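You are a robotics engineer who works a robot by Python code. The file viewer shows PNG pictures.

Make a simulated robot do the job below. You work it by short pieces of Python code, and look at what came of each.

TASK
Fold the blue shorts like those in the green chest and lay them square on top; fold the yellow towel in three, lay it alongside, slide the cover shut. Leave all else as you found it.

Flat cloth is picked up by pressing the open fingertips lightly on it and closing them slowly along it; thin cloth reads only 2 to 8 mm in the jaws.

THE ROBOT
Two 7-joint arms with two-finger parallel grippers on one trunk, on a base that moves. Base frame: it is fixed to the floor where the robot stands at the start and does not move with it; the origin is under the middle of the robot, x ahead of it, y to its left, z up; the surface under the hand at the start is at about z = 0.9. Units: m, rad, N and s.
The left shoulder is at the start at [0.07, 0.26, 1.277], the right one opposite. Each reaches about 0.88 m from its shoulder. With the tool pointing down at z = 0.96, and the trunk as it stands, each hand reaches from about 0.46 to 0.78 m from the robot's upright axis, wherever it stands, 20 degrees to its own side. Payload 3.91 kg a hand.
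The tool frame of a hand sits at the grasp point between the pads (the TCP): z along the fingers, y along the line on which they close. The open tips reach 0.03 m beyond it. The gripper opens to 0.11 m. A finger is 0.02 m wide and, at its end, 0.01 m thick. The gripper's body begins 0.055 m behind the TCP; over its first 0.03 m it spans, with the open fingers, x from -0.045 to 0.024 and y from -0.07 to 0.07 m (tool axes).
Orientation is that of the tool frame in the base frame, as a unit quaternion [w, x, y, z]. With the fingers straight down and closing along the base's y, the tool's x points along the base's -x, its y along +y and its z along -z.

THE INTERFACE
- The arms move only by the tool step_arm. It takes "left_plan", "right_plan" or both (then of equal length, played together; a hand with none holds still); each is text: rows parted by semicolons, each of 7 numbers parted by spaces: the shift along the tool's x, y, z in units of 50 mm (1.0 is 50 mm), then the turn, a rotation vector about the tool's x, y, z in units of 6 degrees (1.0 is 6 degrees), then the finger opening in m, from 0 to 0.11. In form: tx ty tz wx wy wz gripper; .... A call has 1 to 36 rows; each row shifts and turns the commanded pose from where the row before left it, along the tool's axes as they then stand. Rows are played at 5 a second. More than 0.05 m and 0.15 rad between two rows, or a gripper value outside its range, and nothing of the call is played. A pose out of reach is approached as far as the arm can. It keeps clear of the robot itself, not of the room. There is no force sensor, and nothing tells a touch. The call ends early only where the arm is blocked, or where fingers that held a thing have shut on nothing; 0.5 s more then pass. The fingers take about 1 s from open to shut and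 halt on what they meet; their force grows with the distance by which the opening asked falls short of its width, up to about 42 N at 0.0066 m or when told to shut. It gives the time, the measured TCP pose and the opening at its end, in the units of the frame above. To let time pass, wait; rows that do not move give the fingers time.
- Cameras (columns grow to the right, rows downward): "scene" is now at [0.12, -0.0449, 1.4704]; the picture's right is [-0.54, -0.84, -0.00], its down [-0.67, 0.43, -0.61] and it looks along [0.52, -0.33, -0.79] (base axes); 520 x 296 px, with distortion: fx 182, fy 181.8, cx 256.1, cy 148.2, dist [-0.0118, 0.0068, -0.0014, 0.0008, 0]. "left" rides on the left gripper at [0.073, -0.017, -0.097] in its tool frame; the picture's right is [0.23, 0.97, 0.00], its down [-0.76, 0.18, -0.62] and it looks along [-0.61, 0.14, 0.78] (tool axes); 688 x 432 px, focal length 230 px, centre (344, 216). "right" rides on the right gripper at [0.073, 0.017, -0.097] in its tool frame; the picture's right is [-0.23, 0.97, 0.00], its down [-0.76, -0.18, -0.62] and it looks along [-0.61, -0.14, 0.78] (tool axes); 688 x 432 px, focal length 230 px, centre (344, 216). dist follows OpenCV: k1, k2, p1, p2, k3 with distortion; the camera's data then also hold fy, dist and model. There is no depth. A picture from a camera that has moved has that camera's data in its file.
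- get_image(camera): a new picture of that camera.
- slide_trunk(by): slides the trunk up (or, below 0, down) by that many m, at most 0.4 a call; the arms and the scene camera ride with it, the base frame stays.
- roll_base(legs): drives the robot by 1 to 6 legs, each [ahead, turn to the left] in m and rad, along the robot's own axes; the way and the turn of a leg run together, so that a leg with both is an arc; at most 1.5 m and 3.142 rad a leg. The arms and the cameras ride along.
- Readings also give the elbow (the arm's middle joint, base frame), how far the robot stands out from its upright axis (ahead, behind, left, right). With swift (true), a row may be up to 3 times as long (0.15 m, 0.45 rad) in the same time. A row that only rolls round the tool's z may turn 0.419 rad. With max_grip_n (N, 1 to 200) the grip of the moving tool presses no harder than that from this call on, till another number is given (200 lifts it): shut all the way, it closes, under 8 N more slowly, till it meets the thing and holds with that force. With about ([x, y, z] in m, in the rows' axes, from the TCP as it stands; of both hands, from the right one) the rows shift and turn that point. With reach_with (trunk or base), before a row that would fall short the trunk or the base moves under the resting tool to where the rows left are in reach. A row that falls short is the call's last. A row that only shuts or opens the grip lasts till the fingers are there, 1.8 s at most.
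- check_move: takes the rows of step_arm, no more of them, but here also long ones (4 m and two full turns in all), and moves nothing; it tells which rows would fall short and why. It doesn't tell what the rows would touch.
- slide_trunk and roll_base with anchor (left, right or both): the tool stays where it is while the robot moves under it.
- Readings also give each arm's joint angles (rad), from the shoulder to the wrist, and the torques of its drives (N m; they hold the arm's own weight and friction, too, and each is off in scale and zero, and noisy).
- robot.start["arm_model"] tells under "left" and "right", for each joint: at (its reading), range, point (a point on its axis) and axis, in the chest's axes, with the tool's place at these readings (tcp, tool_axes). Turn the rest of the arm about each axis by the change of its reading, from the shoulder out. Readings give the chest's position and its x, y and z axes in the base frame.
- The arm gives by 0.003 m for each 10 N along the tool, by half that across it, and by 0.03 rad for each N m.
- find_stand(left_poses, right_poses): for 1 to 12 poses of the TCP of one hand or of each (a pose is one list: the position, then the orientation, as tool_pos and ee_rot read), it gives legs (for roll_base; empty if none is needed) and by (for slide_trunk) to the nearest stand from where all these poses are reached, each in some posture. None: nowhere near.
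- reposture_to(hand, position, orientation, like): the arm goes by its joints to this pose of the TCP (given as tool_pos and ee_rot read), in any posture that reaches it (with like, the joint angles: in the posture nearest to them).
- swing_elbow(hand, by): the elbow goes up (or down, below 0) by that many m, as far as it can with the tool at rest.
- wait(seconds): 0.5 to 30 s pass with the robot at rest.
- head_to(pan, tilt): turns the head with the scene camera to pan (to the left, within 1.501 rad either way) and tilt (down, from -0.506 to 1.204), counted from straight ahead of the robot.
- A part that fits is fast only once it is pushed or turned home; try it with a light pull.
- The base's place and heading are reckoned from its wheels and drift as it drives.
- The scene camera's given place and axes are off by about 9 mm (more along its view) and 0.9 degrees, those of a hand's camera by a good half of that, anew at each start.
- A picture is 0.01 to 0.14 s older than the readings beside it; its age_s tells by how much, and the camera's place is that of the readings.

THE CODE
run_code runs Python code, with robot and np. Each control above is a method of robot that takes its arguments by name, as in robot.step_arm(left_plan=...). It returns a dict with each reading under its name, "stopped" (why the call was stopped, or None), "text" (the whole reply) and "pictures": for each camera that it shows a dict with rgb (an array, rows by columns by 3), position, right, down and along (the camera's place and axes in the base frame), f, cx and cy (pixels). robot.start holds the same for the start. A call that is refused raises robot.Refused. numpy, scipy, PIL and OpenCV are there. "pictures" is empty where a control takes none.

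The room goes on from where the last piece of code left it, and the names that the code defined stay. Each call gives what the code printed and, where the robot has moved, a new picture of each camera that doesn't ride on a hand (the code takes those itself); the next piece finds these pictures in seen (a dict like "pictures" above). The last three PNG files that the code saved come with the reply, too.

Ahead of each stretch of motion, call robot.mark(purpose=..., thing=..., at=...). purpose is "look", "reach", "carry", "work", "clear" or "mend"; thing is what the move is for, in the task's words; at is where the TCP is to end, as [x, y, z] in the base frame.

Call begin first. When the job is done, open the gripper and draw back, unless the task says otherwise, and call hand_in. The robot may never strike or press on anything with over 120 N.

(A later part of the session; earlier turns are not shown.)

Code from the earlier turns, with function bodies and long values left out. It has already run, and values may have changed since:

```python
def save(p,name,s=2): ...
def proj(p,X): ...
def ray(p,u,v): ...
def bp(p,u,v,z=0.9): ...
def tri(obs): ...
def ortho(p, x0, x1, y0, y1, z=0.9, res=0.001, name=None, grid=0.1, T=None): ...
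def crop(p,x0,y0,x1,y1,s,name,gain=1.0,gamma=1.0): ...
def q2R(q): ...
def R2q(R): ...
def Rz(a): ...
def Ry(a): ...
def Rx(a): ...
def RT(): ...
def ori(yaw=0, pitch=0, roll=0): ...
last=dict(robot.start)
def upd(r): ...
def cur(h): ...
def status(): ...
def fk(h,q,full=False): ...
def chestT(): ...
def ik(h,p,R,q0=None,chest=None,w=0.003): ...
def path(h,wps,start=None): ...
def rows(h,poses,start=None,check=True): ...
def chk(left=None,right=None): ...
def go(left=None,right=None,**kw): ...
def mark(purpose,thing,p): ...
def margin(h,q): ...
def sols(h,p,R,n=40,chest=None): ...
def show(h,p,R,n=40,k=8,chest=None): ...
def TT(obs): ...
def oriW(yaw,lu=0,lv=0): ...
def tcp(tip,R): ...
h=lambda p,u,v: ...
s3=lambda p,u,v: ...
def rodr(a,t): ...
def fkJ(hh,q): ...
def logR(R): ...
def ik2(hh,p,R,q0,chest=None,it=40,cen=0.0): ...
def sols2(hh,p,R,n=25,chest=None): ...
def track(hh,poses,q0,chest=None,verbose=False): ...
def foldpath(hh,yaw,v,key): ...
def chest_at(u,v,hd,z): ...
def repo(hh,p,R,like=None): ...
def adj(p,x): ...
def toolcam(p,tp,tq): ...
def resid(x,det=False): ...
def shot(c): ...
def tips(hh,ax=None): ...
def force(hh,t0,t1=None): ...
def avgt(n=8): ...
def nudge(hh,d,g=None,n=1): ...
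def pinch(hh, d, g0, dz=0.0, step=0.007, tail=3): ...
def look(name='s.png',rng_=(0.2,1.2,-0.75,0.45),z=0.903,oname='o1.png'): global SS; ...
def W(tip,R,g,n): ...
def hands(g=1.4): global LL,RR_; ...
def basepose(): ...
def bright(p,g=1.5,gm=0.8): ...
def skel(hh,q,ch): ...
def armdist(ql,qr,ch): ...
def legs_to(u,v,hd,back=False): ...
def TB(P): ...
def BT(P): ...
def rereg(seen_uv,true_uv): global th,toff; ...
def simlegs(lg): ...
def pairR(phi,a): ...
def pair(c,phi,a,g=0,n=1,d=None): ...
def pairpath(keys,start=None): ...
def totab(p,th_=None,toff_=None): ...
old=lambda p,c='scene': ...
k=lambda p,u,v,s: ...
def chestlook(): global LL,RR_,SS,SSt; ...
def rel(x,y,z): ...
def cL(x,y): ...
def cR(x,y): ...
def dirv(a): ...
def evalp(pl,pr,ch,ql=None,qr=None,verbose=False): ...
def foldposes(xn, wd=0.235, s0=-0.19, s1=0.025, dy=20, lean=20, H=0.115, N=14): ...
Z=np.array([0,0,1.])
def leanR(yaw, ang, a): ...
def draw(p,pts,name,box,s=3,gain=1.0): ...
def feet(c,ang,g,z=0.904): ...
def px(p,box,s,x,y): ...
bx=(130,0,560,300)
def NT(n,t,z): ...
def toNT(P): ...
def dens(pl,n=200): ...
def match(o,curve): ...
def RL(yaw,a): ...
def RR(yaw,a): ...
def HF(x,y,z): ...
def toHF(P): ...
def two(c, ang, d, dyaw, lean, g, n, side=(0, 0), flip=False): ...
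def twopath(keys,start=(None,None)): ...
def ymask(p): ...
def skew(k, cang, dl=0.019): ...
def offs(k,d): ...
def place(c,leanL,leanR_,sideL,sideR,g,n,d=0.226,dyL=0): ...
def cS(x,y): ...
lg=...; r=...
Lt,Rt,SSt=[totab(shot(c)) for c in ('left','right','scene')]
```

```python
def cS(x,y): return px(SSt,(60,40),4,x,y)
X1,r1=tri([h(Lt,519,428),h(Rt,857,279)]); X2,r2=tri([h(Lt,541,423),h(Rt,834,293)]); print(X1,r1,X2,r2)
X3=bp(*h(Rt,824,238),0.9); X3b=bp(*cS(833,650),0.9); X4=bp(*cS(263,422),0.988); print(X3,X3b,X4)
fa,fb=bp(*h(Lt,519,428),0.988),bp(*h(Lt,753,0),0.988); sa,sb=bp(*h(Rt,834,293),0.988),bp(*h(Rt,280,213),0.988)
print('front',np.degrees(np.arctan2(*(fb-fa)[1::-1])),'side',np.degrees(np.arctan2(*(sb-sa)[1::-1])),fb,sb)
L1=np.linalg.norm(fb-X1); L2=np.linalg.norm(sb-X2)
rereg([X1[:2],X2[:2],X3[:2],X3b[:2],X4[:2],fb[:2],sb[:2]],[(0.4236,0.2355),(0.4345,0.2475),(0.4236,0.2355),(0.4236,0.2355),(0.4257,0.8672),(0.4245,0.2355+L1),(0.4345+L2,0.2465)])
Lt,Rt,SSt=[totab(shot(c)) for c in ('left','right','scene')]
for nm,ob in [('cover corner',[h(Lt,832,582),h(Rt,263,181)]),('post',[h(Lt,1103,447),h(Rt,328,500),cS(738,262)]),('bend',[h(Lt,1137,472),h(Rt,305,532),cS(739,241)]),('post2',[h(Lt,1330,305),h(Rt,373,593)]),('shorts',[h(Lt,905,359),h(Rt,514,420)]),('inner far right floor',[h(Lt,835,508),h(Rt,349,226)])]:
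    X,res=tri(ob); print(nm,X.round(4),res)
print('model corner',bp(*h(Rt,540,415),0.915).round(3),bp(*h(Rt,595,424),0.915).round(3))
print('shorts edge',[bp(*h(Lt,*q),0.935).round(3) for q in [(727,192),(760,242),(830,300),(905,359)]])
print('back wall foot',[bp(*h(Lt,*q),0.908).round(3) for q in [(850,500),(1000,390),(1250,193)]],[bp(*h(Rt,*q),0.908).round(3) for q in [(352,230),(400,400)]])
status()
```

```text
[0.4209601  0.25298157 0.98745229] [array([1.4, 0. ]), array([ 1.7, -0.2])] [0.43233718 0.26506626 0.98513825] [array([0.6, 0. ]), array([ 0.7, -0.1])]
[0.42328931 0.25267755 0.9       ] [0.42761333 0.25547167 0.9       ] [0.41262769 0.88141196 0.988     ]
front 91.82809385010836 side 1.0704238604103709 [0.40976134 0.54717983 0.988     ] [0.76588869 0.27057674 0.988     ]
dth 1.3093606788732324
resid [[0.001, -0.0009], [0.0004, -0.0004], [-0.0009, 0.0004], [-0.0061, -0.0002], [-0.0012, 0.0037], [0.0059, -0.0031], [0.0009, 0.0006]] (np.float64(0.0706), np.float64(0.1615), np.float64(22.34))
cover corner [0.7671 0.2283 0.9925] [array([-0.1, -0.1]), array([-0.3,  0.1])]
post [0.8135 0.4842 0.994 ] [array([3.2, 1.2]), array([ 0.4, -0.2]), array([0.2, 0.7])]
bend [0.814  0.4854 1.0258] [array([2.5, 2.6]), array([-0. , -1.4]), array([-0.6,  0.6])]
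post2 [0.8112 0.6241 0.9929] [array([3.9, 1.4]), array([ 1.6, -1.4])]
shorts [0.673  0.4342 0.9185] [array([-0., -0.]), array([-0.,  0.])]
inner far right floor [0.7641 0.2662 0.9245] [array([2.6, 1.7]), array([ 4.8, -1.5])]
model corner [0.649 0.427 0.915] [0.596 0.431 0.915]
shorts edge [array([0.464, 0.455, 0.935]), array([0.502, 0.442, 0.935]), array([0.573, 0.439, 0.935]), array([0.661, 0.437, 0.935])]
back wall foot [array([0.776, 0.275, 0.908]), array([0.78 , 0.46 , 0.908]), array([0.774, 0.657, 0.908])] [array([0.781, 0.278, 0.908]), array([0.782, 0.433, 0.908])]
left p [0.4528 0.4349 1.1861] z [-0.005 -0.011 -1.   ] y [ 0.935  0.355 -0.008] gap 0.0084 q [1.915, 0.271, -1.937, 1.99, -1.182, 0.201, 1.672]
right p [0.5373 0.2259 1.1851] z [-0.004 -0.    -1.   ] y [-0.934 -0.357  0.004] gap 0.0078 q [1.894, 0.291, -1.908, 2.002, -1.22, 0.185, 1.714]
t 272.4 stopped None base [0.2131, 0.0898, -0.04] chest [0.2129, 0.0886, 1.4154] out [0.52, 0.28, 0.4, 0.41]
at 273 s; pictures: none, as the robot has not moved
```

```python
u_,v_,hd2=basepose(); ch2=chest_at(u_,v_,hd2,1.4154)
def plc(vL,vR,z,leanL,leanR_,sideL,sideR,g,n,dyL=0,dyR=0,uL=0.479,uR=0.705):
    return two([uL,vL,z],90,0,dyL,leanL,g,n,side=(sideL,0))[0],two([uR,vR,z],90,0,dyR,leanR_,g,n,side=(0,sideR))[1]
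def mk(sR=-10):
    mid=two([0.555,0.275,1.15],58,0.226,8,0,0,6)
    return [mid,plc(0.235,0.19,1.12,-12,8,0,0,0,7,dyL=20,uL=0.482),plc(0.22,0.19,1.052,-14,6,0,0,0,3,dyL=18,uL=0.481),plc(0.275,0.27,1.037,-14,4,0,sR*0.4,0,4,dyL=12),plc(0.33,0.33,0.992,-10,2,0,sR*0.8,0,4,dyL=6),plc(0.386,0.386,0.932,-3,0,0,sR,0,5)]
for sR in (-8,-14):
    a,b=twopath(mk(sR)); o,ql,qr=evalp(a,b,ch2,verbose=(sR==-14)); print(sR,o,ql.round(2),qr.round(2))
    a2,b2=twopath([plc(0.388,0.388,0.917,0,0,0,sR,0,2)],(a[-1],b[-1])); print(evalp(a2,b2,ch2,ql,qr))
    print('spacing',np.round([np.linalg.norm((x[0]+0.03*x[1][:,2])-(y[0]+0.03*y[1][:,2])) for x,y in zip(a,b)],3))
    r=chk(a+a2,b+b2)
```

```text
-8 {'eL': 0.0, 'eR': 0.006, 'mL': 0.281, 'mR': 0.04, 'd': 0.118} [ 1.39  0.11 -2.    1.55 -1.07 -0.15  2.61] [ 1.3  -0.36 -2.53  0.3  -0.88  0.52 -0.13]
({'eL': 0.0, 'eR': 0.009, 'mL': 0.366, 'mR': 0.04, 'd': 0.108}, array([ 1.35790232,  0.07136965, -2.01392344,  1.50073953, -1.09996679, -0.18084994,  2.61484483]), array([ 1.26837207, -0.36143   , -2.52563   ,  0.2814034 , -0.85833596,  0.50126669, -0.13084208]))
spacing [0.22  0.218 0.219 0.221 0.224 0.226 0.227 0.228 0.229 0.23  0.23  0.229 0.227 0.226 0.226 0.226 0.226 0.226 0.226 0.226 0.226 0.226 0.226 0.226 0.226 0.226
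 0.226 0.226 0.226]
right hand would fall short: row 29, 30, 31 (row 29: joint 3 at its end (1 is at the shoulder); short by 0.017 m and 0.017 rad; another posture of the arm reaches the last pose; with reach_with the robot looks for a place from which the rows are in reach)
[0.45 0.42 1.19] [ 1.94  0.21 -1.97  1.99 -1.13  0.21  1.81] 0.000 | [0.56 0.22 1.18] [ 1.94  0.29 -2.    1.94 -1.15  0.22  1.51] 0.000 d 0.22
[0.45 0.4  1.19] [ 1.96  0.16 -1.99  1.99 -1.1   0.22  1.94] 0.000 | [0.58 0.22 1.18] [ 1.96  0.29 -2.06  1.87 -1.11  0.25  1.31] 0.000 d 0.22
[0.45 0.38 1.18] [ 1.97  0.11 -1.99  1.98 -1.07  0.22  2.06] 0.000 | [0.6  0.22 1.18] [ 1.97  0.29 -2.11  1.81 -1.08  0.28  1.11] 0.000 d 0.22
[0.46 0.37 1.18] [ 1.97  0.07 -1.99  1.96 -1.06  0.23  2.18] 0.000 | [0.62 0.22 1.18] [ 1.97  0.29 -2.15  1.75 -1.06  0.31  0.92] 0.000 d 0.22
[0.46 0.35 1.18] [ 1.97  0.03 -1.99  1.95 -1.05  0.23  2.29] 0.000 | [0.64 0.22 1.18] [ 1.97  0.29 -2.17  1.69 -1.05  0.33  0.74] 0.000 d 0.22
[0.46 0.33 1.18] [ 1.97 -0.01 -1.98  1.93 -1.05  0.24  2.4 ] 0.000 | [0.65 0.22 1.18] [ 1.97  0.29 -2.19  1.65 -1.05  0.34  0.57] 0.000 d 0.22
[0.46 0.32 1.18] [ 1.96 -0.03 -1.97  1.91 -1.03  0.24  2.46] 0.000 | [0.66 0.21 1.18] [ 1.96  0.31 -2.19  1.62 -1.04  0.34  0.47] 0.000 d 0.22
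[0.47 0.3  1.18] [ 1.94 -0.05 -1.96  1.88 -1.02  0.24  2.51] 0.000 | [0.67 0.21 1.18] [ 1.95  0.33 -2.19  1.6  -1.03  0.33  0.37] 0.000 d 0.23
[0.47 0.29 1.17] [ 1.92 -0.07 -1.94  1.84 -1.01  0.24  2.55] 0.000 | [0.68 0.2  1.17] [ 1.93  0.36 -2.18  1.58 -1.02  0.32  0.28] 0.000 d 0.23
[0.47 0.27 1.17] [ 1.89 -0.08 -1.93  1.81 -1.    0.24  2.6 ] 0.000 | [0.69 0.2  1.17] [ 1.92  0.38 -2.18  1.56 -1.02  0.32  0.18] 0.000 d 0.23
[0.48 0.26 1.16] [ 1.86 -0.1  -1.91  1.78 -1.    0.22  2.64] 0.000 | [0.7  0.19 1.16] [ 1.9   0.41 -2.17  1.55 -1.01  0.31  0.09] 0.000 d 0.23
[0.48 0.25 1.16] [ 1.82 -0.1  -1.89  1.76 -1.    0.2   2.67] 0.000 | [0.7  0.19 1.16] [ 1.88  0.43 -2.16  1.54 -1.    0.3   0.01] 0.000 d 0.23
[0.48 0.24 1.15] [ 1.78 -0.1  -1.87  1.75 -1.01  0.17  2.71] 0.000 | [0.7  0.19 1.15] [ 1.86  0.45 -2.15  1.54 -0.98  0.29 -0.07] 0.000 d 0.23
[0.48 0.23 1.13] [ 1.73 -0.11 -1.88  1.73 -1.01  0.13  2.7 ] 0.000 | [0.7  0.19 1.13] [ 1.81  0.44 -2.14  1.51 -0.99  0.26 -0.08] 0.000 d 0.23
[0.48 0.23 1.1 ] [ 1.65 -0.12 -1.9   1.69 -1.    0.08  2.68] 0.000 | [0.7  0.19 1.1 ] [ 1.75  0.43 -2.14  1.48 -0.98  0.22 -0.1 ] 0.000 d 0.23
[0.48 0.23 1.08] [ 1.6  -0.12 -1.9   1.67 -1.    0.04  2.65] 0.000 | [0.7  0.19 1.08] [ 1.71  0.41 -2.13  1.45 -0.98  0.2  -0.12] 0.000 d 0.23
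[0.48 0.23 1.08] [ 1.58 -0.1  -1.89  1.67 -1.01  0.02  2.66] 0.000 | [0.7  0.2  1.08] [ 1.69  0.39 -2.12  1.43 -0.99  0.16 -0.11] 0.000 d 0.23
[0.48 0.25 1.07] [ 1.57 -0.06 -1.88  1.69 -1.02  0.01  2.66] 0.000 | [0.7  0.22 1.07] [ 1.67  0.33 -2.1   1.39 -1.    0.14 -0.09] 0.000 d 0.23
[0.48 0.27 1.07] [ 1.56 -0.02 -1.88  1.71 -1.03  0.01  2.66] 0.000 | [0.7  0.25 1.07] [ 1.66  0.26 -2.09  1.33 -1.01  0.13 -0.07] 0.000 d 0.22
[0.48 0.28 1.07] [ 1.55  0.02 -1.89  1.72 -1.03  0.    2.65] 0.000 | [0.7  0.27 1.07] [ 1.64  0.2  -2.09  1.27 -1.02  0.12 -0.06] 0.000 d 0.21
[0.48 0.3  1.06] [ 1.54  0.04 -1.9   1.72 -1.03 -0.01  2.66] 0.000 | [0.7  0.28 1.06] [ 1.62  0.14 -2.09  1.22 -1.03  0.1  -0.06] 0.000 d 0.20
[0.48 0.31 1.05] [ 1.52  0.06 -1.91  1.71 -1.04 -0.03  2.65] 0.000 | [0.7  0.3  1.05] [ 1.59  0.09 -2.1   1.15 -1.03  0.08 -0.06] 0.000 d 0.19
[0.48 0.32 1.03] [ 1.5   0.07 -1.93  1.69 -1.04 -0.04  2.65] 0.000 | [0.7  0.32 1.03] [ 1.56  0.04 -2.1   1.08 -1.03  0.06 -0.07] 0.000 d 0.18
[0.48 0.34 1.02] [ 1.48  0.09 -1.94  1.67 -1.04 -0.06  2.64] 0.000 | [0.7  0.33 1.02] [ 1.52 -0.01 -2.1   1.   -1.03  0.04 -0.09] 0.000 d 0.17
[0.48 0.35 1.01] [ 1.47  0.1  -1.96  1.65 -1.05 -0.07  2.64] 0.000 | [0.7  0.34 1.01] [ 1.48 -0.07 -2.11  0.9  -1.04  0.05 -0.12] 0.000 d 0.17
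[0.48 0.36 1.  ] [ 1.45  0.1  -1.97  1.63 -1.05 -0.09  2.63] 0.000 | [0.7  0.35 1.  ] [ 1.44 -0.13 -2.11  0.79 -1.04  0.06 -0.16] 0.000 d 0.16
[0.48 0.37 0.99] [ 1.43  0.11 -1.98  1.61 -1.06 -0.11  2.63] 0.000 | [0.7  0.37 0.99] [ 1.4  -0.19 -2.13  0.64 -1.04  0.08 -0.21] 0.000 d 0.15
[0.48 0.38 0.97] [ 1.41  0.11 -1.99  1.58 -1.06 -0.13  2.62] 0.000 | [0.7  0.38 0.97] [ 1.34 -0.28 -2.19  0.46 -1.03  0.15 -0.26] 0.000 d 0.13
[0.48 0.39 0.96] [ 1.39  0.11 -2.    1.55 -1.07 -0.15  2.61] 0.000 | [0.7  0.39 0.96] [ 1.33 -0.36 -2.53  0.41 -0.88  0.39 -0.06] 0.001 d 0.11
-14 {'eL': 0.0, 'eR': 0.001, 'mL': 0.281, 'mR': 0.04, 'd': 0.108} [ 1.39  0.11 -2.    1.55 -1.07 -0.15  2.61] [ 1.33 -0.36 -2.53  0.41 -0.88  0.39 -0.06]
({'eL': 0.0, 'eR': 0.004, 'mL': 0.366, 'mR': 0.04, 'd': 0.099}, array([ 1.35790232,  0.07136965, -2.01392344,  1.50073953, -1.09996679, -0.18084994,  2.61484483]), array([ 1.28996669, -0.36143   , -2.52563   ,  0.3788906 , -0.85188506,  0.36924592, -0.06557178]))
spacing [0.22  0.218 0.219 0.221 0.224 0.226 0.227 0.228 0.229 0.23  0.23  0.229 0.227 0.226 0.226 0.226 0.227 0.226 0.226 0.226 0.226 0.226 0.226 0.226 0.226 0.226
 0.226 0.226 0.226]
left hand would fall short: row 31 (row 31: the arm would meet the other arm; short by 0.005 m and 0.017 rad; another posture of the arm reaches the last pose; with reach_with the robot looks for a place from which the rows are in reach)
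right hand would fall short: row 31 (row 31: joint 2, 3 at its end (1 is at the shoulder); short by 0.009 m and 0.0 rad; another posture of the arm reaches the last pose; with reach_with the robot looks for a place from which the rows are in reach)
at 273 s; pictures: scene
```

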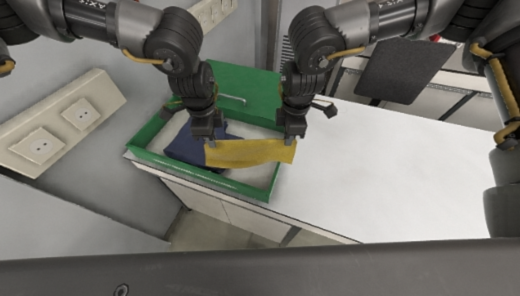

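```python
def mk(sR=-8,vE=0.37,lL=0,lR=0,sL=0):
    mid=two([0.555,0.275,1.15],58,0.226,8,0,0,6)
    return [mid,plc(0.235,0.19,1.12,-12,8,0,0,0,7,dyL=20,uL=0.482),plc(0.22,0.19,1.052,-14,6,0,0,0,3,dyL=18,uL=0.481),plc(0.275,0.27,1.037,-14,4,0,sR*0.4,0,4,dyL=12),plc(0.325,0.325,0.992,-10,2+lR/2,sL/2,sR*0.8,0,4,dyL=6),plc(vE,vE,0.932,lL-2,lR,sL,sR,0,5),plc(vE,vE,0.917,lL,lR,sL,sR,0,2)]
for turn,adv,zc in [(0,0,1.415),(0,0,1.36),(0,0.025,1.415),(0,0.025,1.37),(6,0.02,1.415),(10,0,1.415),(10,0.02,1.415),(6,0.02,1.37)]:
    hh_=hd2+turn; P=np.array([u_,v_,0])+adv*dirv(hd2+turn/2); c_=chest_at(P[0],P[1],hh_,zc)
    a,b=twopath(mk()); o,ql,qr=evalp(a,b,c_)
    a2=path('left',[W([0.6,0.5,1.12],oriW(270,20),0,8),W([0.82,0.555,1.018],oriW(270,45),0,10)],start=a[-1]); b2=path('right',[W(P+0.5*dirv(hh_-30)+1.13*Z,oriW(hh_+110),0,18)],start=b[-1])
    o2,ql2,qr2=evalp(a2,b2,c_,ql,qr); print(turn,adv,zc,P[:2].round(3),o,qr.round(2),'| handle',o2['eL'],ql2.round(2))
```

```text
0 0 1.415 [0.071 0.162] {'eL': 0.0, 'eR': 0.009, 'mL': 0.281, 'mR': 0.04, 'd': 0.104} [ 1.24 -0.36 -2.53  0.19 -0.92  0.55 -0.21] | handle 0.0 [ 1.31 -0.07 -2.03  0.32 -0.38  0.13  0.31]
0 0 1.36 [0.071 0.162] {'eL': 0.0, 'eR': 0.0, 'mL': 0.241, 'mR': 0.124, 'd': 0.123} [ 1.42 -0.28 -2.3   0.48 -1.03  0.38 -0.22] | handle 0.0 [ 1.44  0.05 -1.99  0.63 -0.46  0.    0.37]
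0 0.025 1.415 [0.094 0.171] {'eL': 0.0, 'eR': 0.0, 'mL': 0.215, 'mR': 0.152, 'd': 0.133} [ 1.31 -0.25 -2.19  0.49 -1.02  0.2  -0.26] | handle 0.0 [ 1.36  0.09 -1.97  0.72 -0.39 -0.1   0.34]
0 0.025 1.37 [0.094 0.171] {'eL': 0.0, 'eR': 0.0, 'mL': 0.173, 'mR': 0.228, 'd': 0.147} [ 1.43 -0.17 -2.13  0.73 -1.07  0.15 -0.17] | handle 0.0 [ 1.45  0.14 -1.98  0.85 -0.45 -0.13  0.41]
6 0.02 1.415 [0.089 0.17 ] {'eL': 0.0, 'eR': 0.0, 'mL': 0.164, 'mR': 0.303, 'd': 0.161} [ 1.35 -0.02 -2.09  0.79 -1.03  0.05 -0.15] | handle 0.004 [ 1.26 -0.27 -2.53  0.12 -0.2   0.35  0.73]
10 0 1.415 [0.071 0.162] {'eL': 0.0, 'eR': 0.0, 'mL': 0.088, 'mR': 0.29, 'd': 0.164} [ 1.36  0.05 -2.08  0.79 -1.02  0.06 -0.15] | handle 0.045 [ 1.4  -0.23 -2.53  0.47 -0.15  0.18  0.83]
10 0.02 1.415 [0.088 0.171] {'eL': 0.0, 'eR': 0.0, 'mL': 0.088, 'mR': 0.29, 'd': 0.172} [ 1.38  0.11 -2.07  0.96 -1.02 -0.01 -0.07] | handle 0.027 [ 1.39 -0.24 -2.53  0.47 -0.17  0.17  0.82]
6 0.02 1.37 [0.089 0.17 ] {'eL': 0.0, 'eR': 0.0, 'mL': 0.173, 'mR': 0.281, 'd': 0.165} [ 1.47  0.02 -2.11  0.96 -1.05  0.07 -0.05] | handle 0.0 [ 1.4  -0.14 -2.02  0.44 -0.45  0.09  0.34]
at 273 s; pictures: none, as the robot has not moved
```

```python
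mark('carry','yellow towel',[0.592,0.37,0.95])
r=upd(robot.roll_base(legs=[[0.022,0.11]])); print(r['stopped'],basepose(),r['left_finger_gap'],r['right_finger_gap'])
Lt,Rt,SSt=[totab(shot(c)) for c in ('left','right','scene')]
rim=[np.array([[0.4236,0.2355,0.988],[0.767,0.2355,0.988],[0.767,0.2465,0.988],[0.4345,0.2475,0.988],[0.4357,0.856,0.988],[0.4257,0.8672,0.988]])]
def seg(P,n=12): 
    P=np.vstack([P,P[:1]]); return np.vstack([np.linspace(P[i],P[i+1],n) for i in range(len(P)-1)])
rimS=[seg(np.array([[0.4236,0.2355,0.988],[0.767,0.2355,0.988],[0.767,0.2465,0.988],[0.4345,0.2475,0.988],[0.435,0.55,0.988],[0.4245,0.55,0.988]]))]
draw(Lt,rimS,'a.png',(0,0,688,432),2); draw(Rt,rimS,'b.png',(0,0,688,432),2,1.3)
a,b=twopath(mk()); r=chk(a,b)
```

```text
None (np.float64(0.0929), np.float64(0.168), np.float64(28.47)) 0.0084 0.0078
every row is in reach
at 276 s; pictures: scene, a.png, b.png
```

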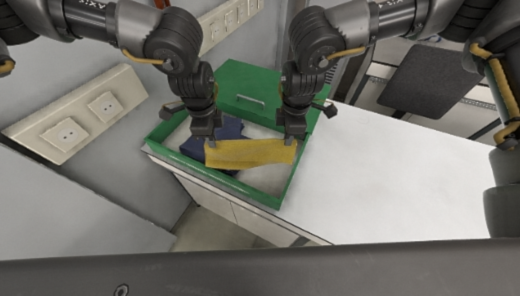

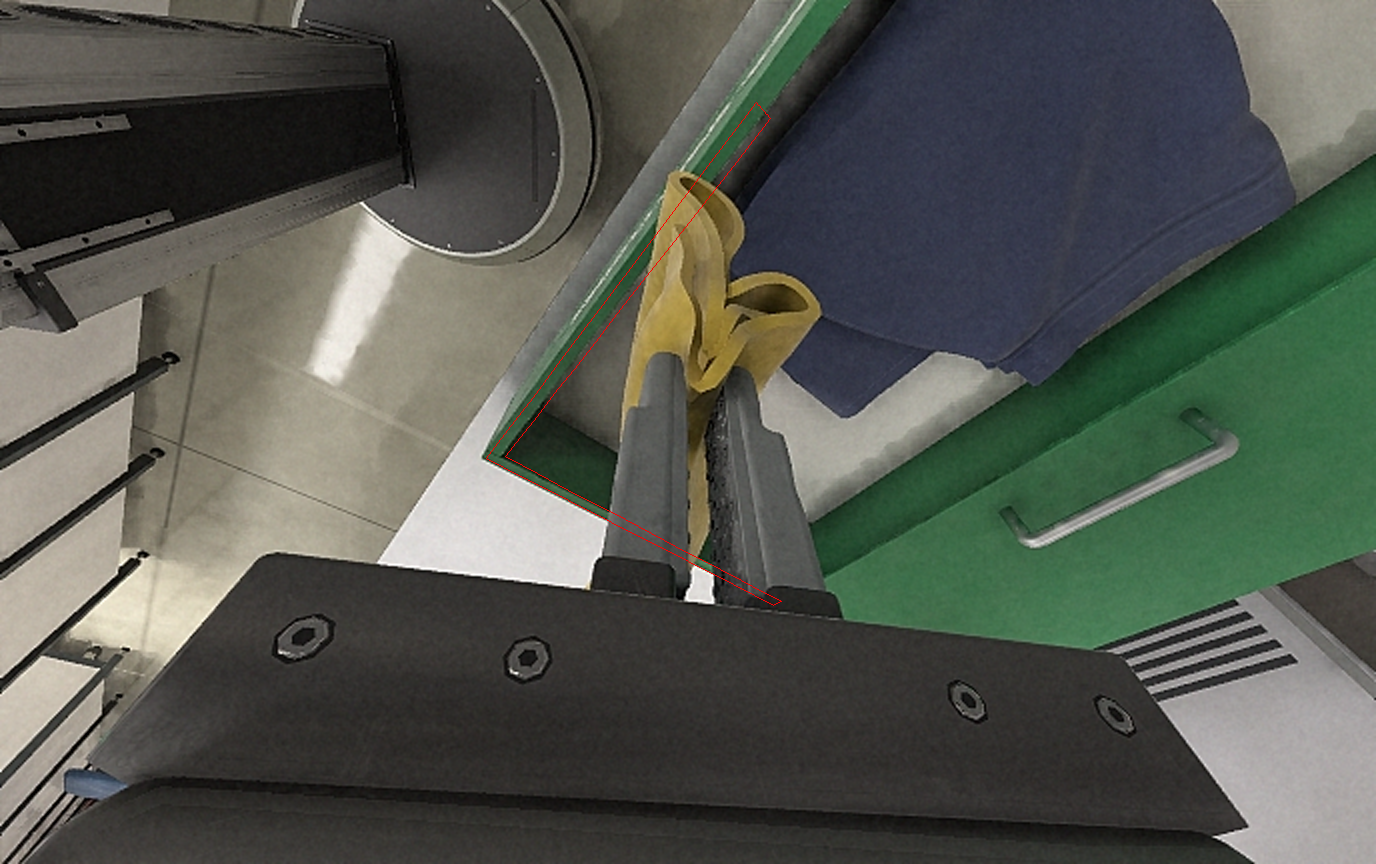

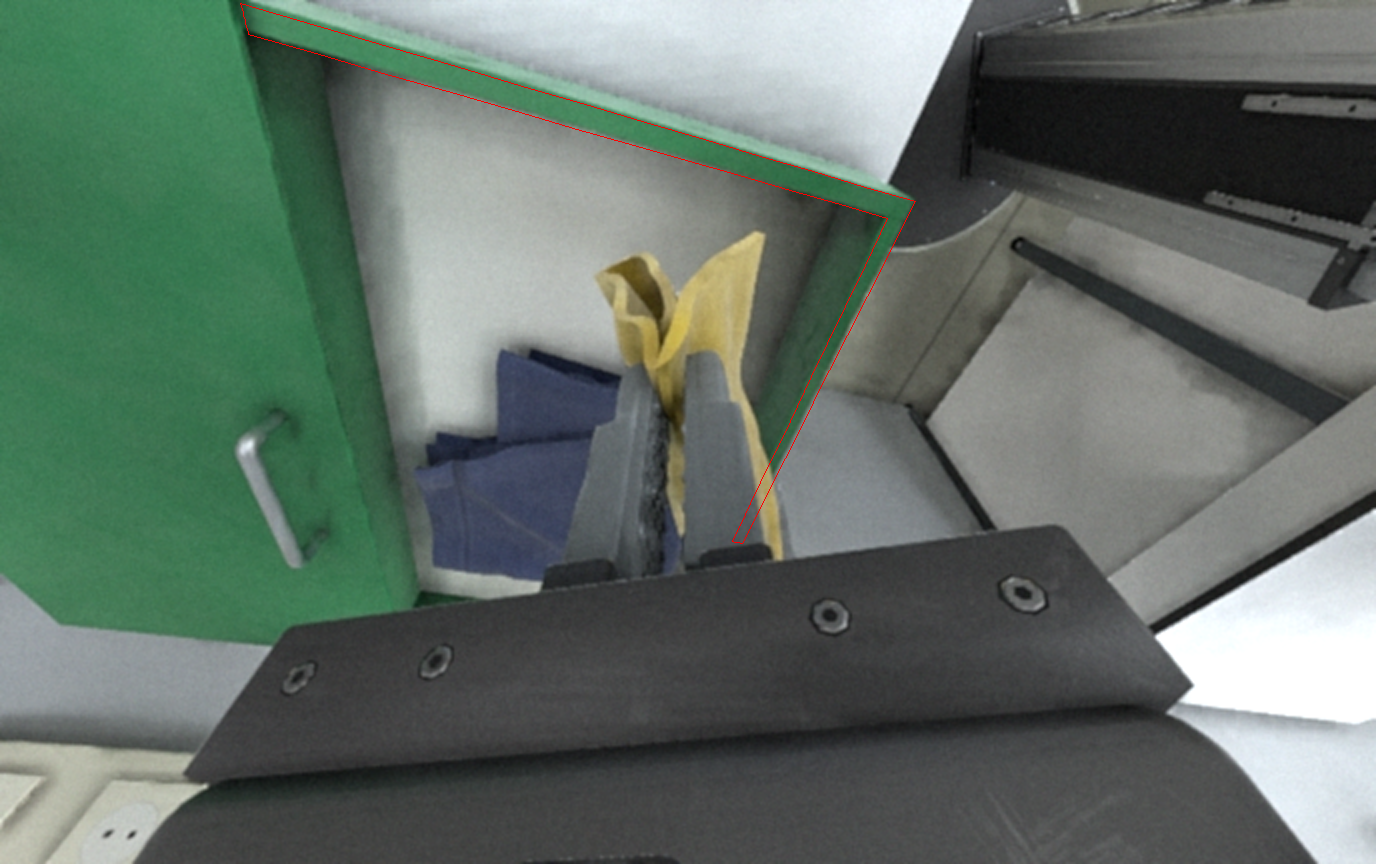

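```python
def plc(vL,vR,z,leanL,leanR_,sideL,sideR,g,n,dyL=0,dyR=0,uL=0.486,uR=0.712):
    return two([uL,vL,z],90,0,dyL,leanL,g,n,side=(sideL,0))[0],two([uR,vR,z],90,0,dyR,leanR_,g,n,side=(0,sideR))[1]
keys=[two([0.555,0.30,1.15],58,0.226,6,0,0,6),plc(0.235,0.195,1.12,-12,8,0,0,0,7,dyL=16,uL=0.489),plc(0.222,0.195,1.054,-14,6,0,0,0,3,dyL=14,uL=0.487),plc(0.275,0.27,1.04,-14,4,0,-3,0,4,dyL=9),plc(0.328,0.328,0.995,-10,2,0,-6,0,4,dyL=4),plc(0.374,0.374,0.936,-2,0,0,-8,0,5)]
a,b=twopath(keys); print('spacing',np.round([np.linalg.norm((x[0]+0.03*x[1][:,2])-(y[0]+0.03*y[1][:,2])) for x,y in zip(a,b)],3).max())
a2,b2=twopath([plc(0.374,0.374,0.915,0,0,0,-8,0,2)],(a[-1],b[-1]))
r=chk(a+a2,b+b2)
if 'every row' in r['text']:
    r=go(a,b)
    Lt,Rt,SSt=[totab(shot(c)) for c in ('left','right','scene')]
    save(Lt,'a.png',2); draw(Rt,[],'b.png',(0,0,688,432),2,1.3); crop(SSt,160,80,360,230,5,'c.png')
```

```text
spacing 0.228
every row is in reach
left at [0.4858 0.3738 0.9664] err [-0.0002 -0.0013  0.0004] rot err 0.6 gap 0.0084 q [1.41, -0.063, -2.042, 1.492, -1.061, -0.101, 2.634]
right at [0.7067 0.3718 0.9664] err [-0.0011 -0.0022  0.0007] rot err 0.3 gap 0.0078 q [1.449, -0.035, -2.253, 0.888, -0.941, 0.168, -0.005]
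t 282.3 stopped None chest z 1.4151
at 282 s; pictures: scene, a.png, b.png, c.png
```

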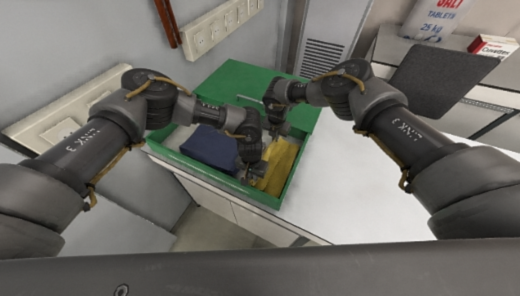

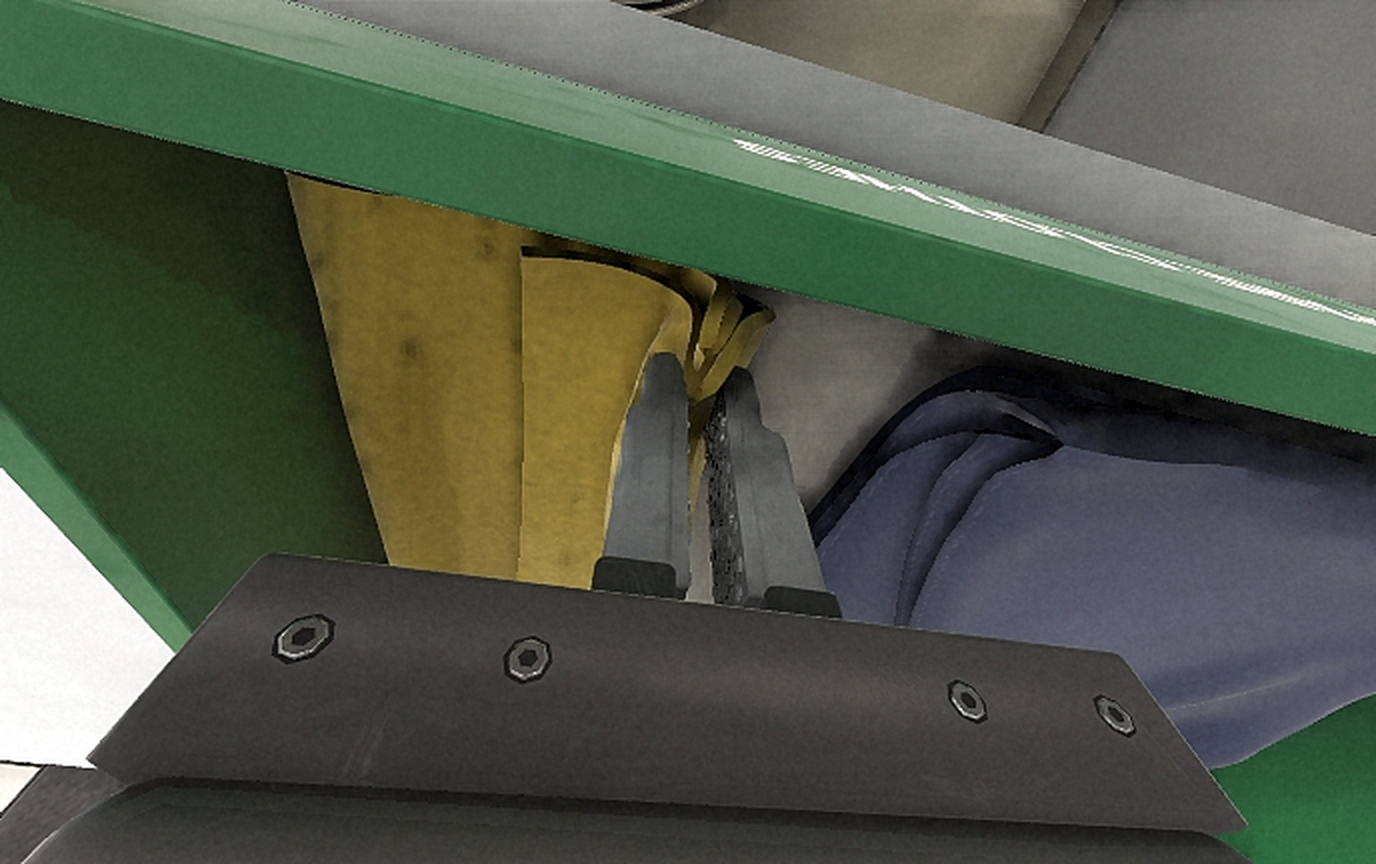

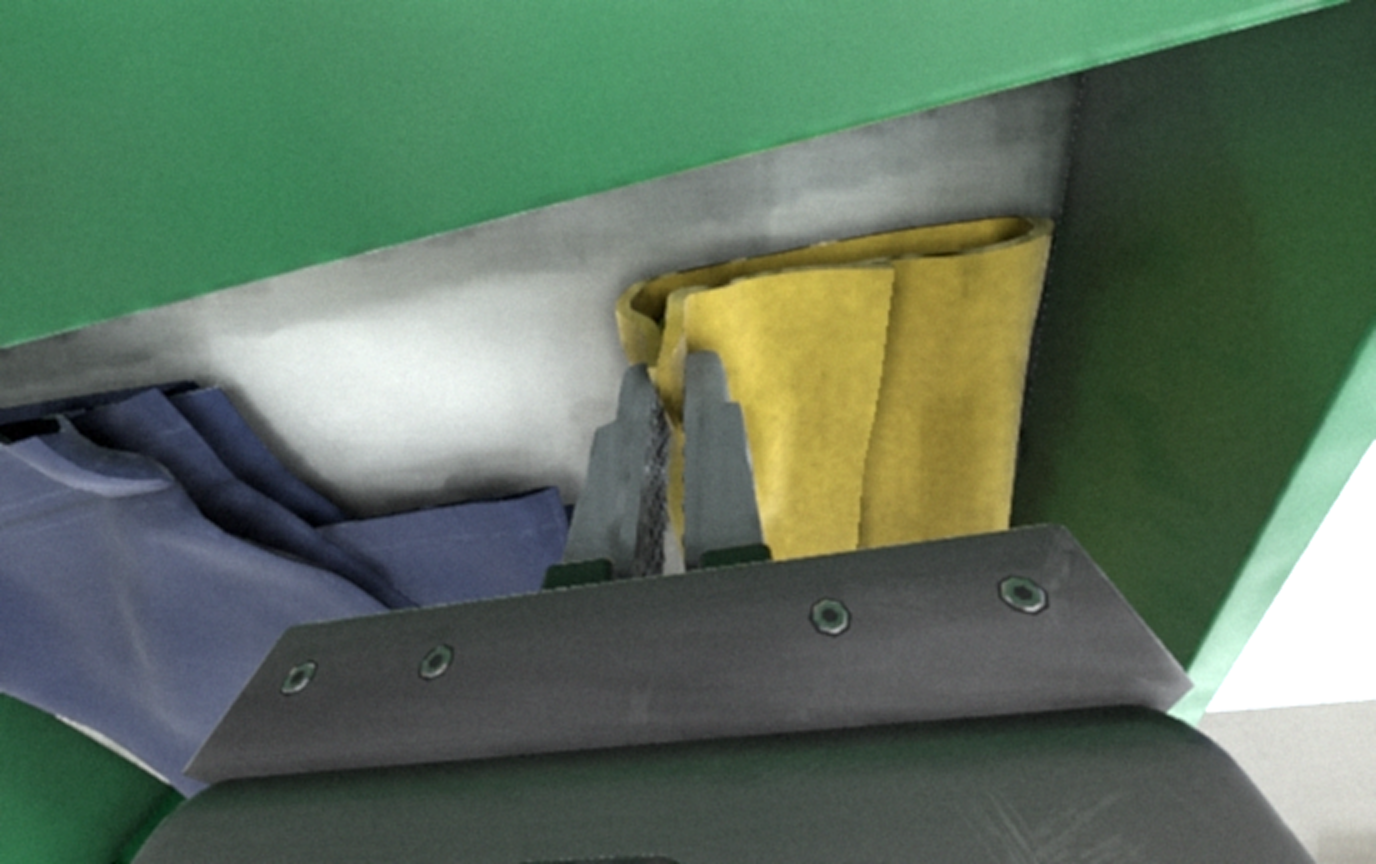

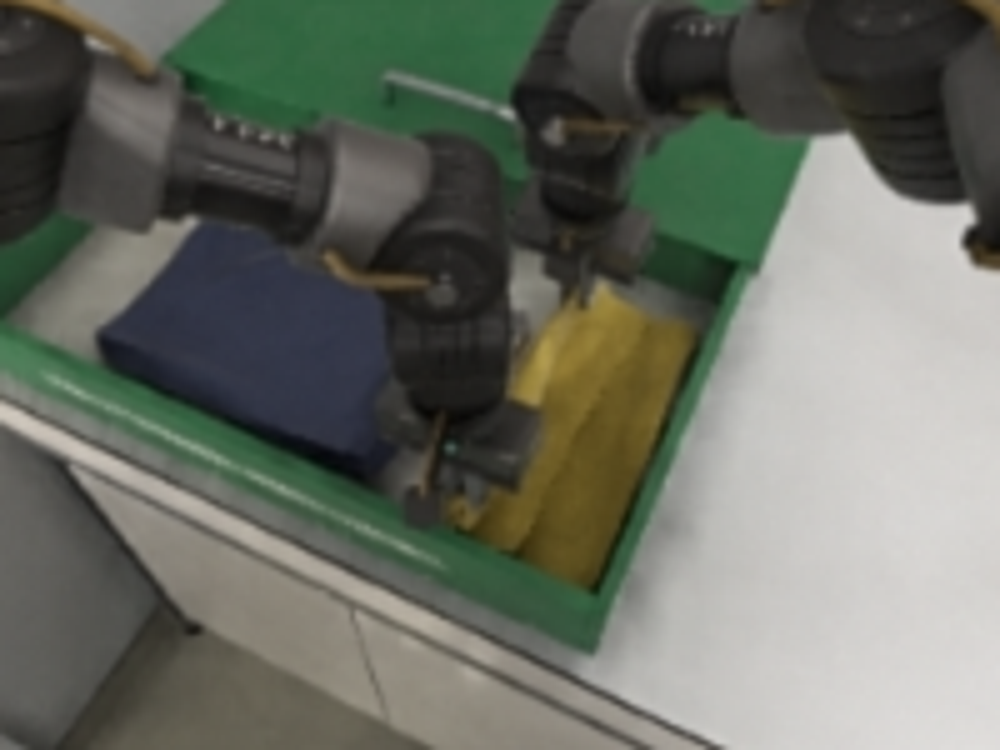

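```python
print('fold1',bp(*h(Lt,288,175),0.92).round(3),bp(*h(Rt,1052,228),0.92).round(3),'top edge',bp(*h(Lt,522,255),0.922).round(3),bp(*h(Rt,894,267),0.921).round(3),'fold2',bp(*h(Lt,775,315),0.92).round(3),bp(*h(Rt,617,300),0.918).round(3))
print('wall foot',bp(*h(Rt,1078,90),0.908).round(3),bp(*h(Rt,1058,220),0.908).round(3),'shorts',bp(*h(Rt,556,488),0.918).round(3),bp(*h(Lt,815,515),0.915).round(3),bp(*h(Lt,930,385),0.925).round(3))
keys=[plc(0.409,0.409,0.942,-2,2,0,-9,0,4),plc(0.399,0.399,0.929,0,0,0,-8,0,2),plc(0.392,0.392,0.9195,0,0,0,-8,0,3)]
a,b=twopath(keys); print(evalp(a,b,chest_at(*basepose(),1.415))); r=chk(a,b)
```

```text
fold1 [0.457 0.254 0.92 ] [0.73  0.258 0.92 ] top edge [0.462 0.316 0.922] [0.729 0.302 0.921] fold2 [0.462 0.391 0.92 ] [0.737 0.386 0.918]
wall foot [0.761 0.249 0.908] [0.728 0.249 0.908] shorts [0.67  0.434 0.918] [0.546 0.44  0.915] [0.47  0.445 0.925]
({'eL': 0.0, 'eR': 0.0, 'mL': 0.349, 'mR': 0.248, 'd': 0.145}, array([ 1.35482018, -0.03852908, -2.01190559,  1.44710905, -1.11687992, -0.16260978,  2.57146554]), array([ 1.32872548, -0.13318033, -2.12068048,  0.57492202, -1.03936922,  0.14133246, -0.2214646 ]))
every row is in reach
at 282 s; pictures: scene
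```

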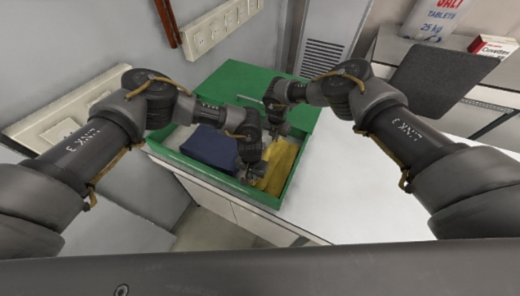

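```python
mark('carry','yellow towel',[0.599,0.392,0.95])
tl0,tr0=last['left_joint torques'],last['right_joint torques']
r=go(a,b); print(force('left',tl0),force('right',tr0))
Lt,Rt,SSt=[totab(shot(c)) for c in ('left','right','scene')]
draw(Lt,[],'a.png',bx,3,1.6); draw(Rt,[],'b.png',bx,3,1.3); crop(SSt,220,120,320,220,9,'c.png',1.3)
```

```text
left at [0.4865 0.3926 0.9542] err [0.0005 0.0006 0.0047] rot err 1.2 gap 0.0084 q [1.389, -0.07, -2.065, 1.443, -1.087, -0.133, 2.609]
right at [0.7068 0.3929 0.9526] err [-0.001   0.0009  0.0034] rot err 0.4 gap 0.0078 q [1.36, -0.131, -2.227, 0.637, -0.977, 0.202, -0.131]
t 284.7 stopped None chest z 1.4169
[ 1.6  1.7 10.1] [-1.5  0.2  9.7]
at 285 s; pictures: scene, a.png, b.png, c.png
```

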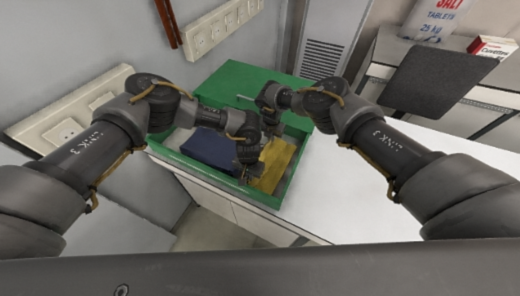

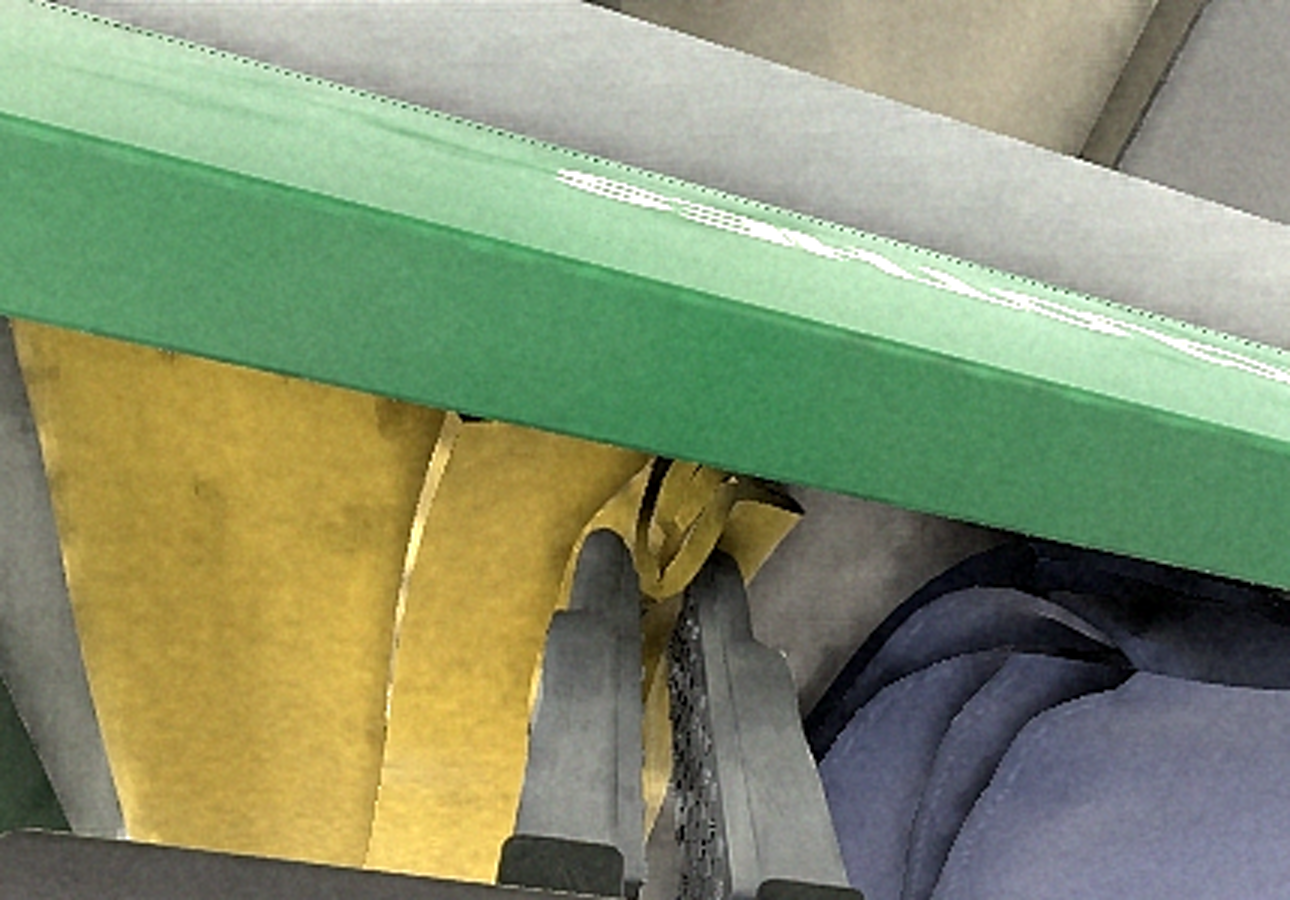

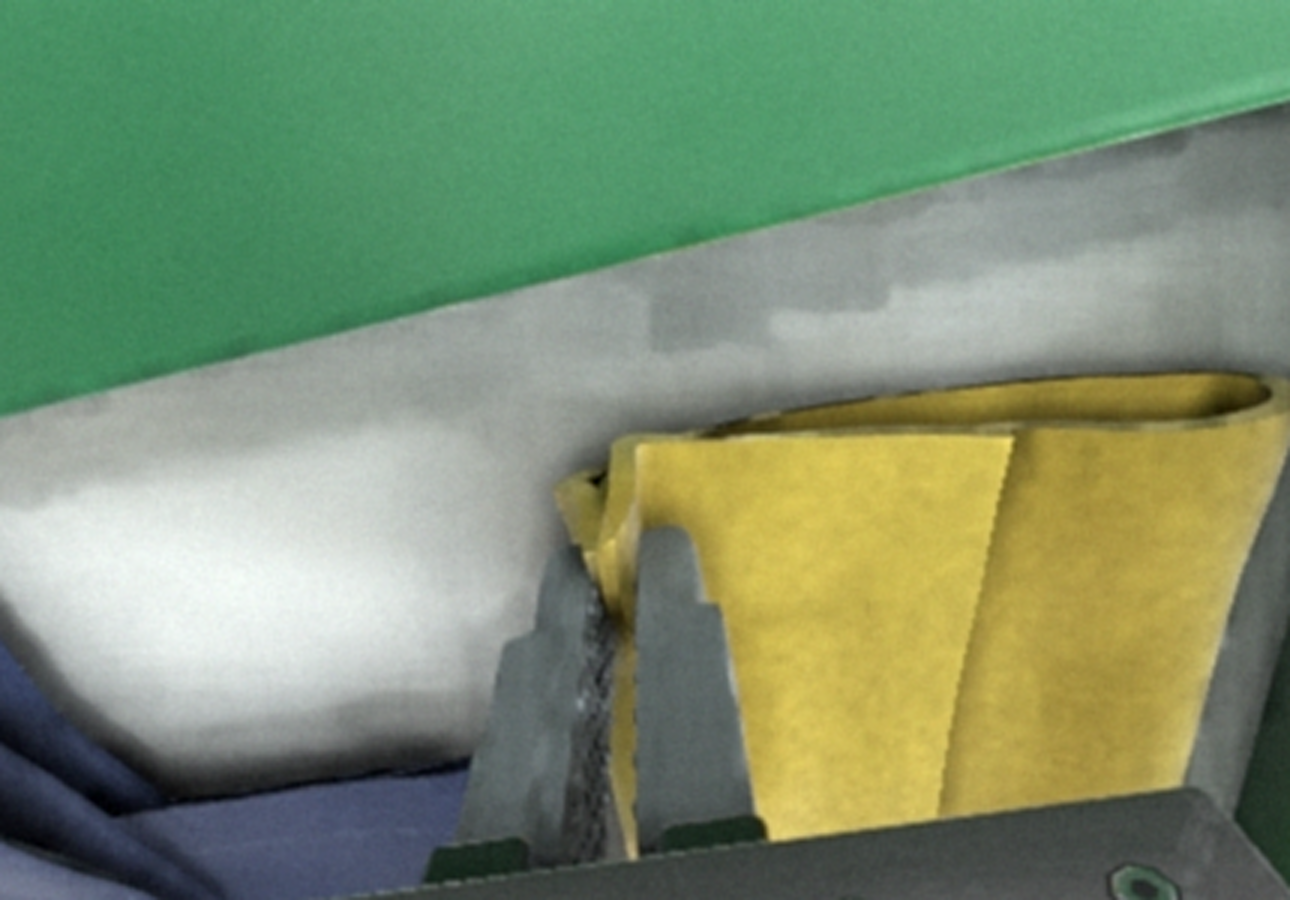

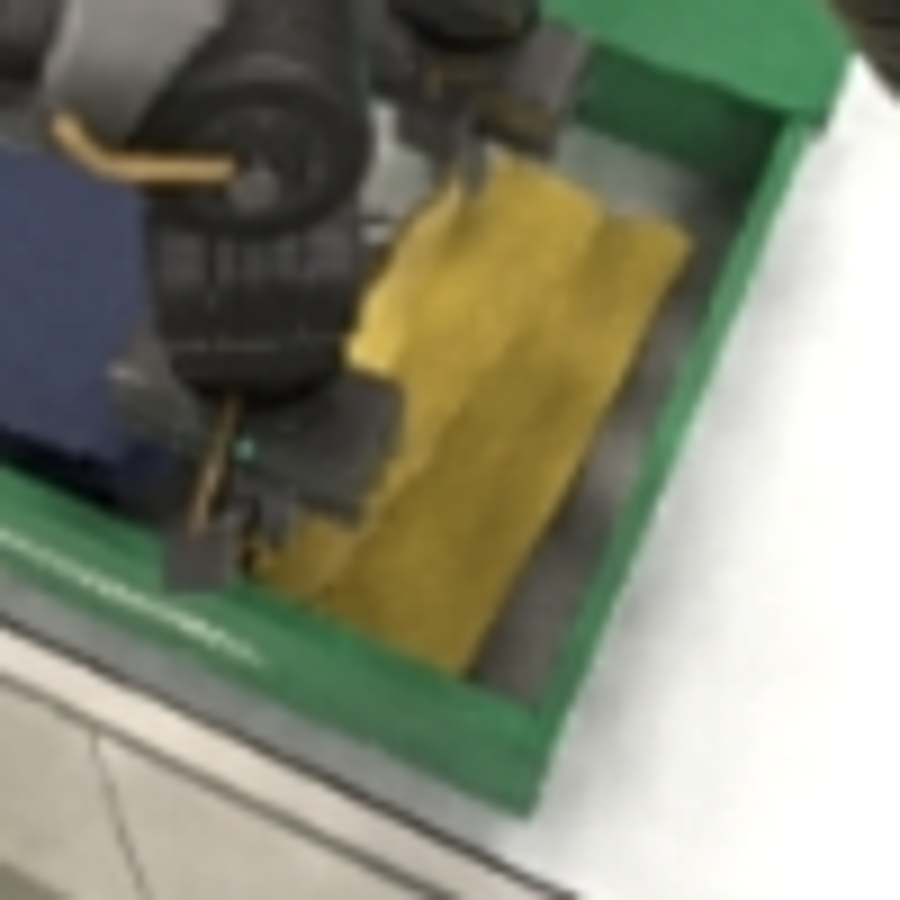

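```python
mark('clear','yellow towel',[0.599,0.372,0.953])
def spread(hh,d,g0,g1,n,dz=0.0):
    p,R=cur(hh); d=np.array(d,float)
    return [(p+d*(g-g0)/2+[0,0,dz],R,g) for g in list(np.linspace(g0,g1,n+1)[1:])+[g1]]
dv=np.array([0,-1.,0])
r=go(spread('left',dv,0.008,0.046,6,0.001),spread('right',dv,0.008,0.046,6,0.0005)); print(force('left',tl0),force('right',tr0))
Lt,Rt,SSt=[totab(shot(c)) for c in ('left','right','scene')]
draw(Lt,[],'a.png',(100,30,560,330),3,1.6); draw(Rt,[],'b.png',(170,30,630,330),3,1.3); crop(SSt,220,120,320,220,9,'c.png',1.3)
```

```text
left at [0.4858 0.3736 0.9533] err [-0.0007 -0.     -0.0019] rot err 0.6 gap 0.0456 q [1.375, -0.101, -2.053, 1.44, -1.096, -0.141, 2.634]
right at [0.7075 0.3733 0.9512] err [ 0.0006 -0.0006 -0.0019] rot err 0.4 gap 0.0453 q [1.381, -0.052, -2.187, 0.777, -0.981, 0.127, -0.103]
t 286.3 stopped None chest z 1.4167
[1.7 1.9 6.6] [-0.1  0.6  5.5]
at 286 s; pictures: scene, a.png, b.png, c.png
```

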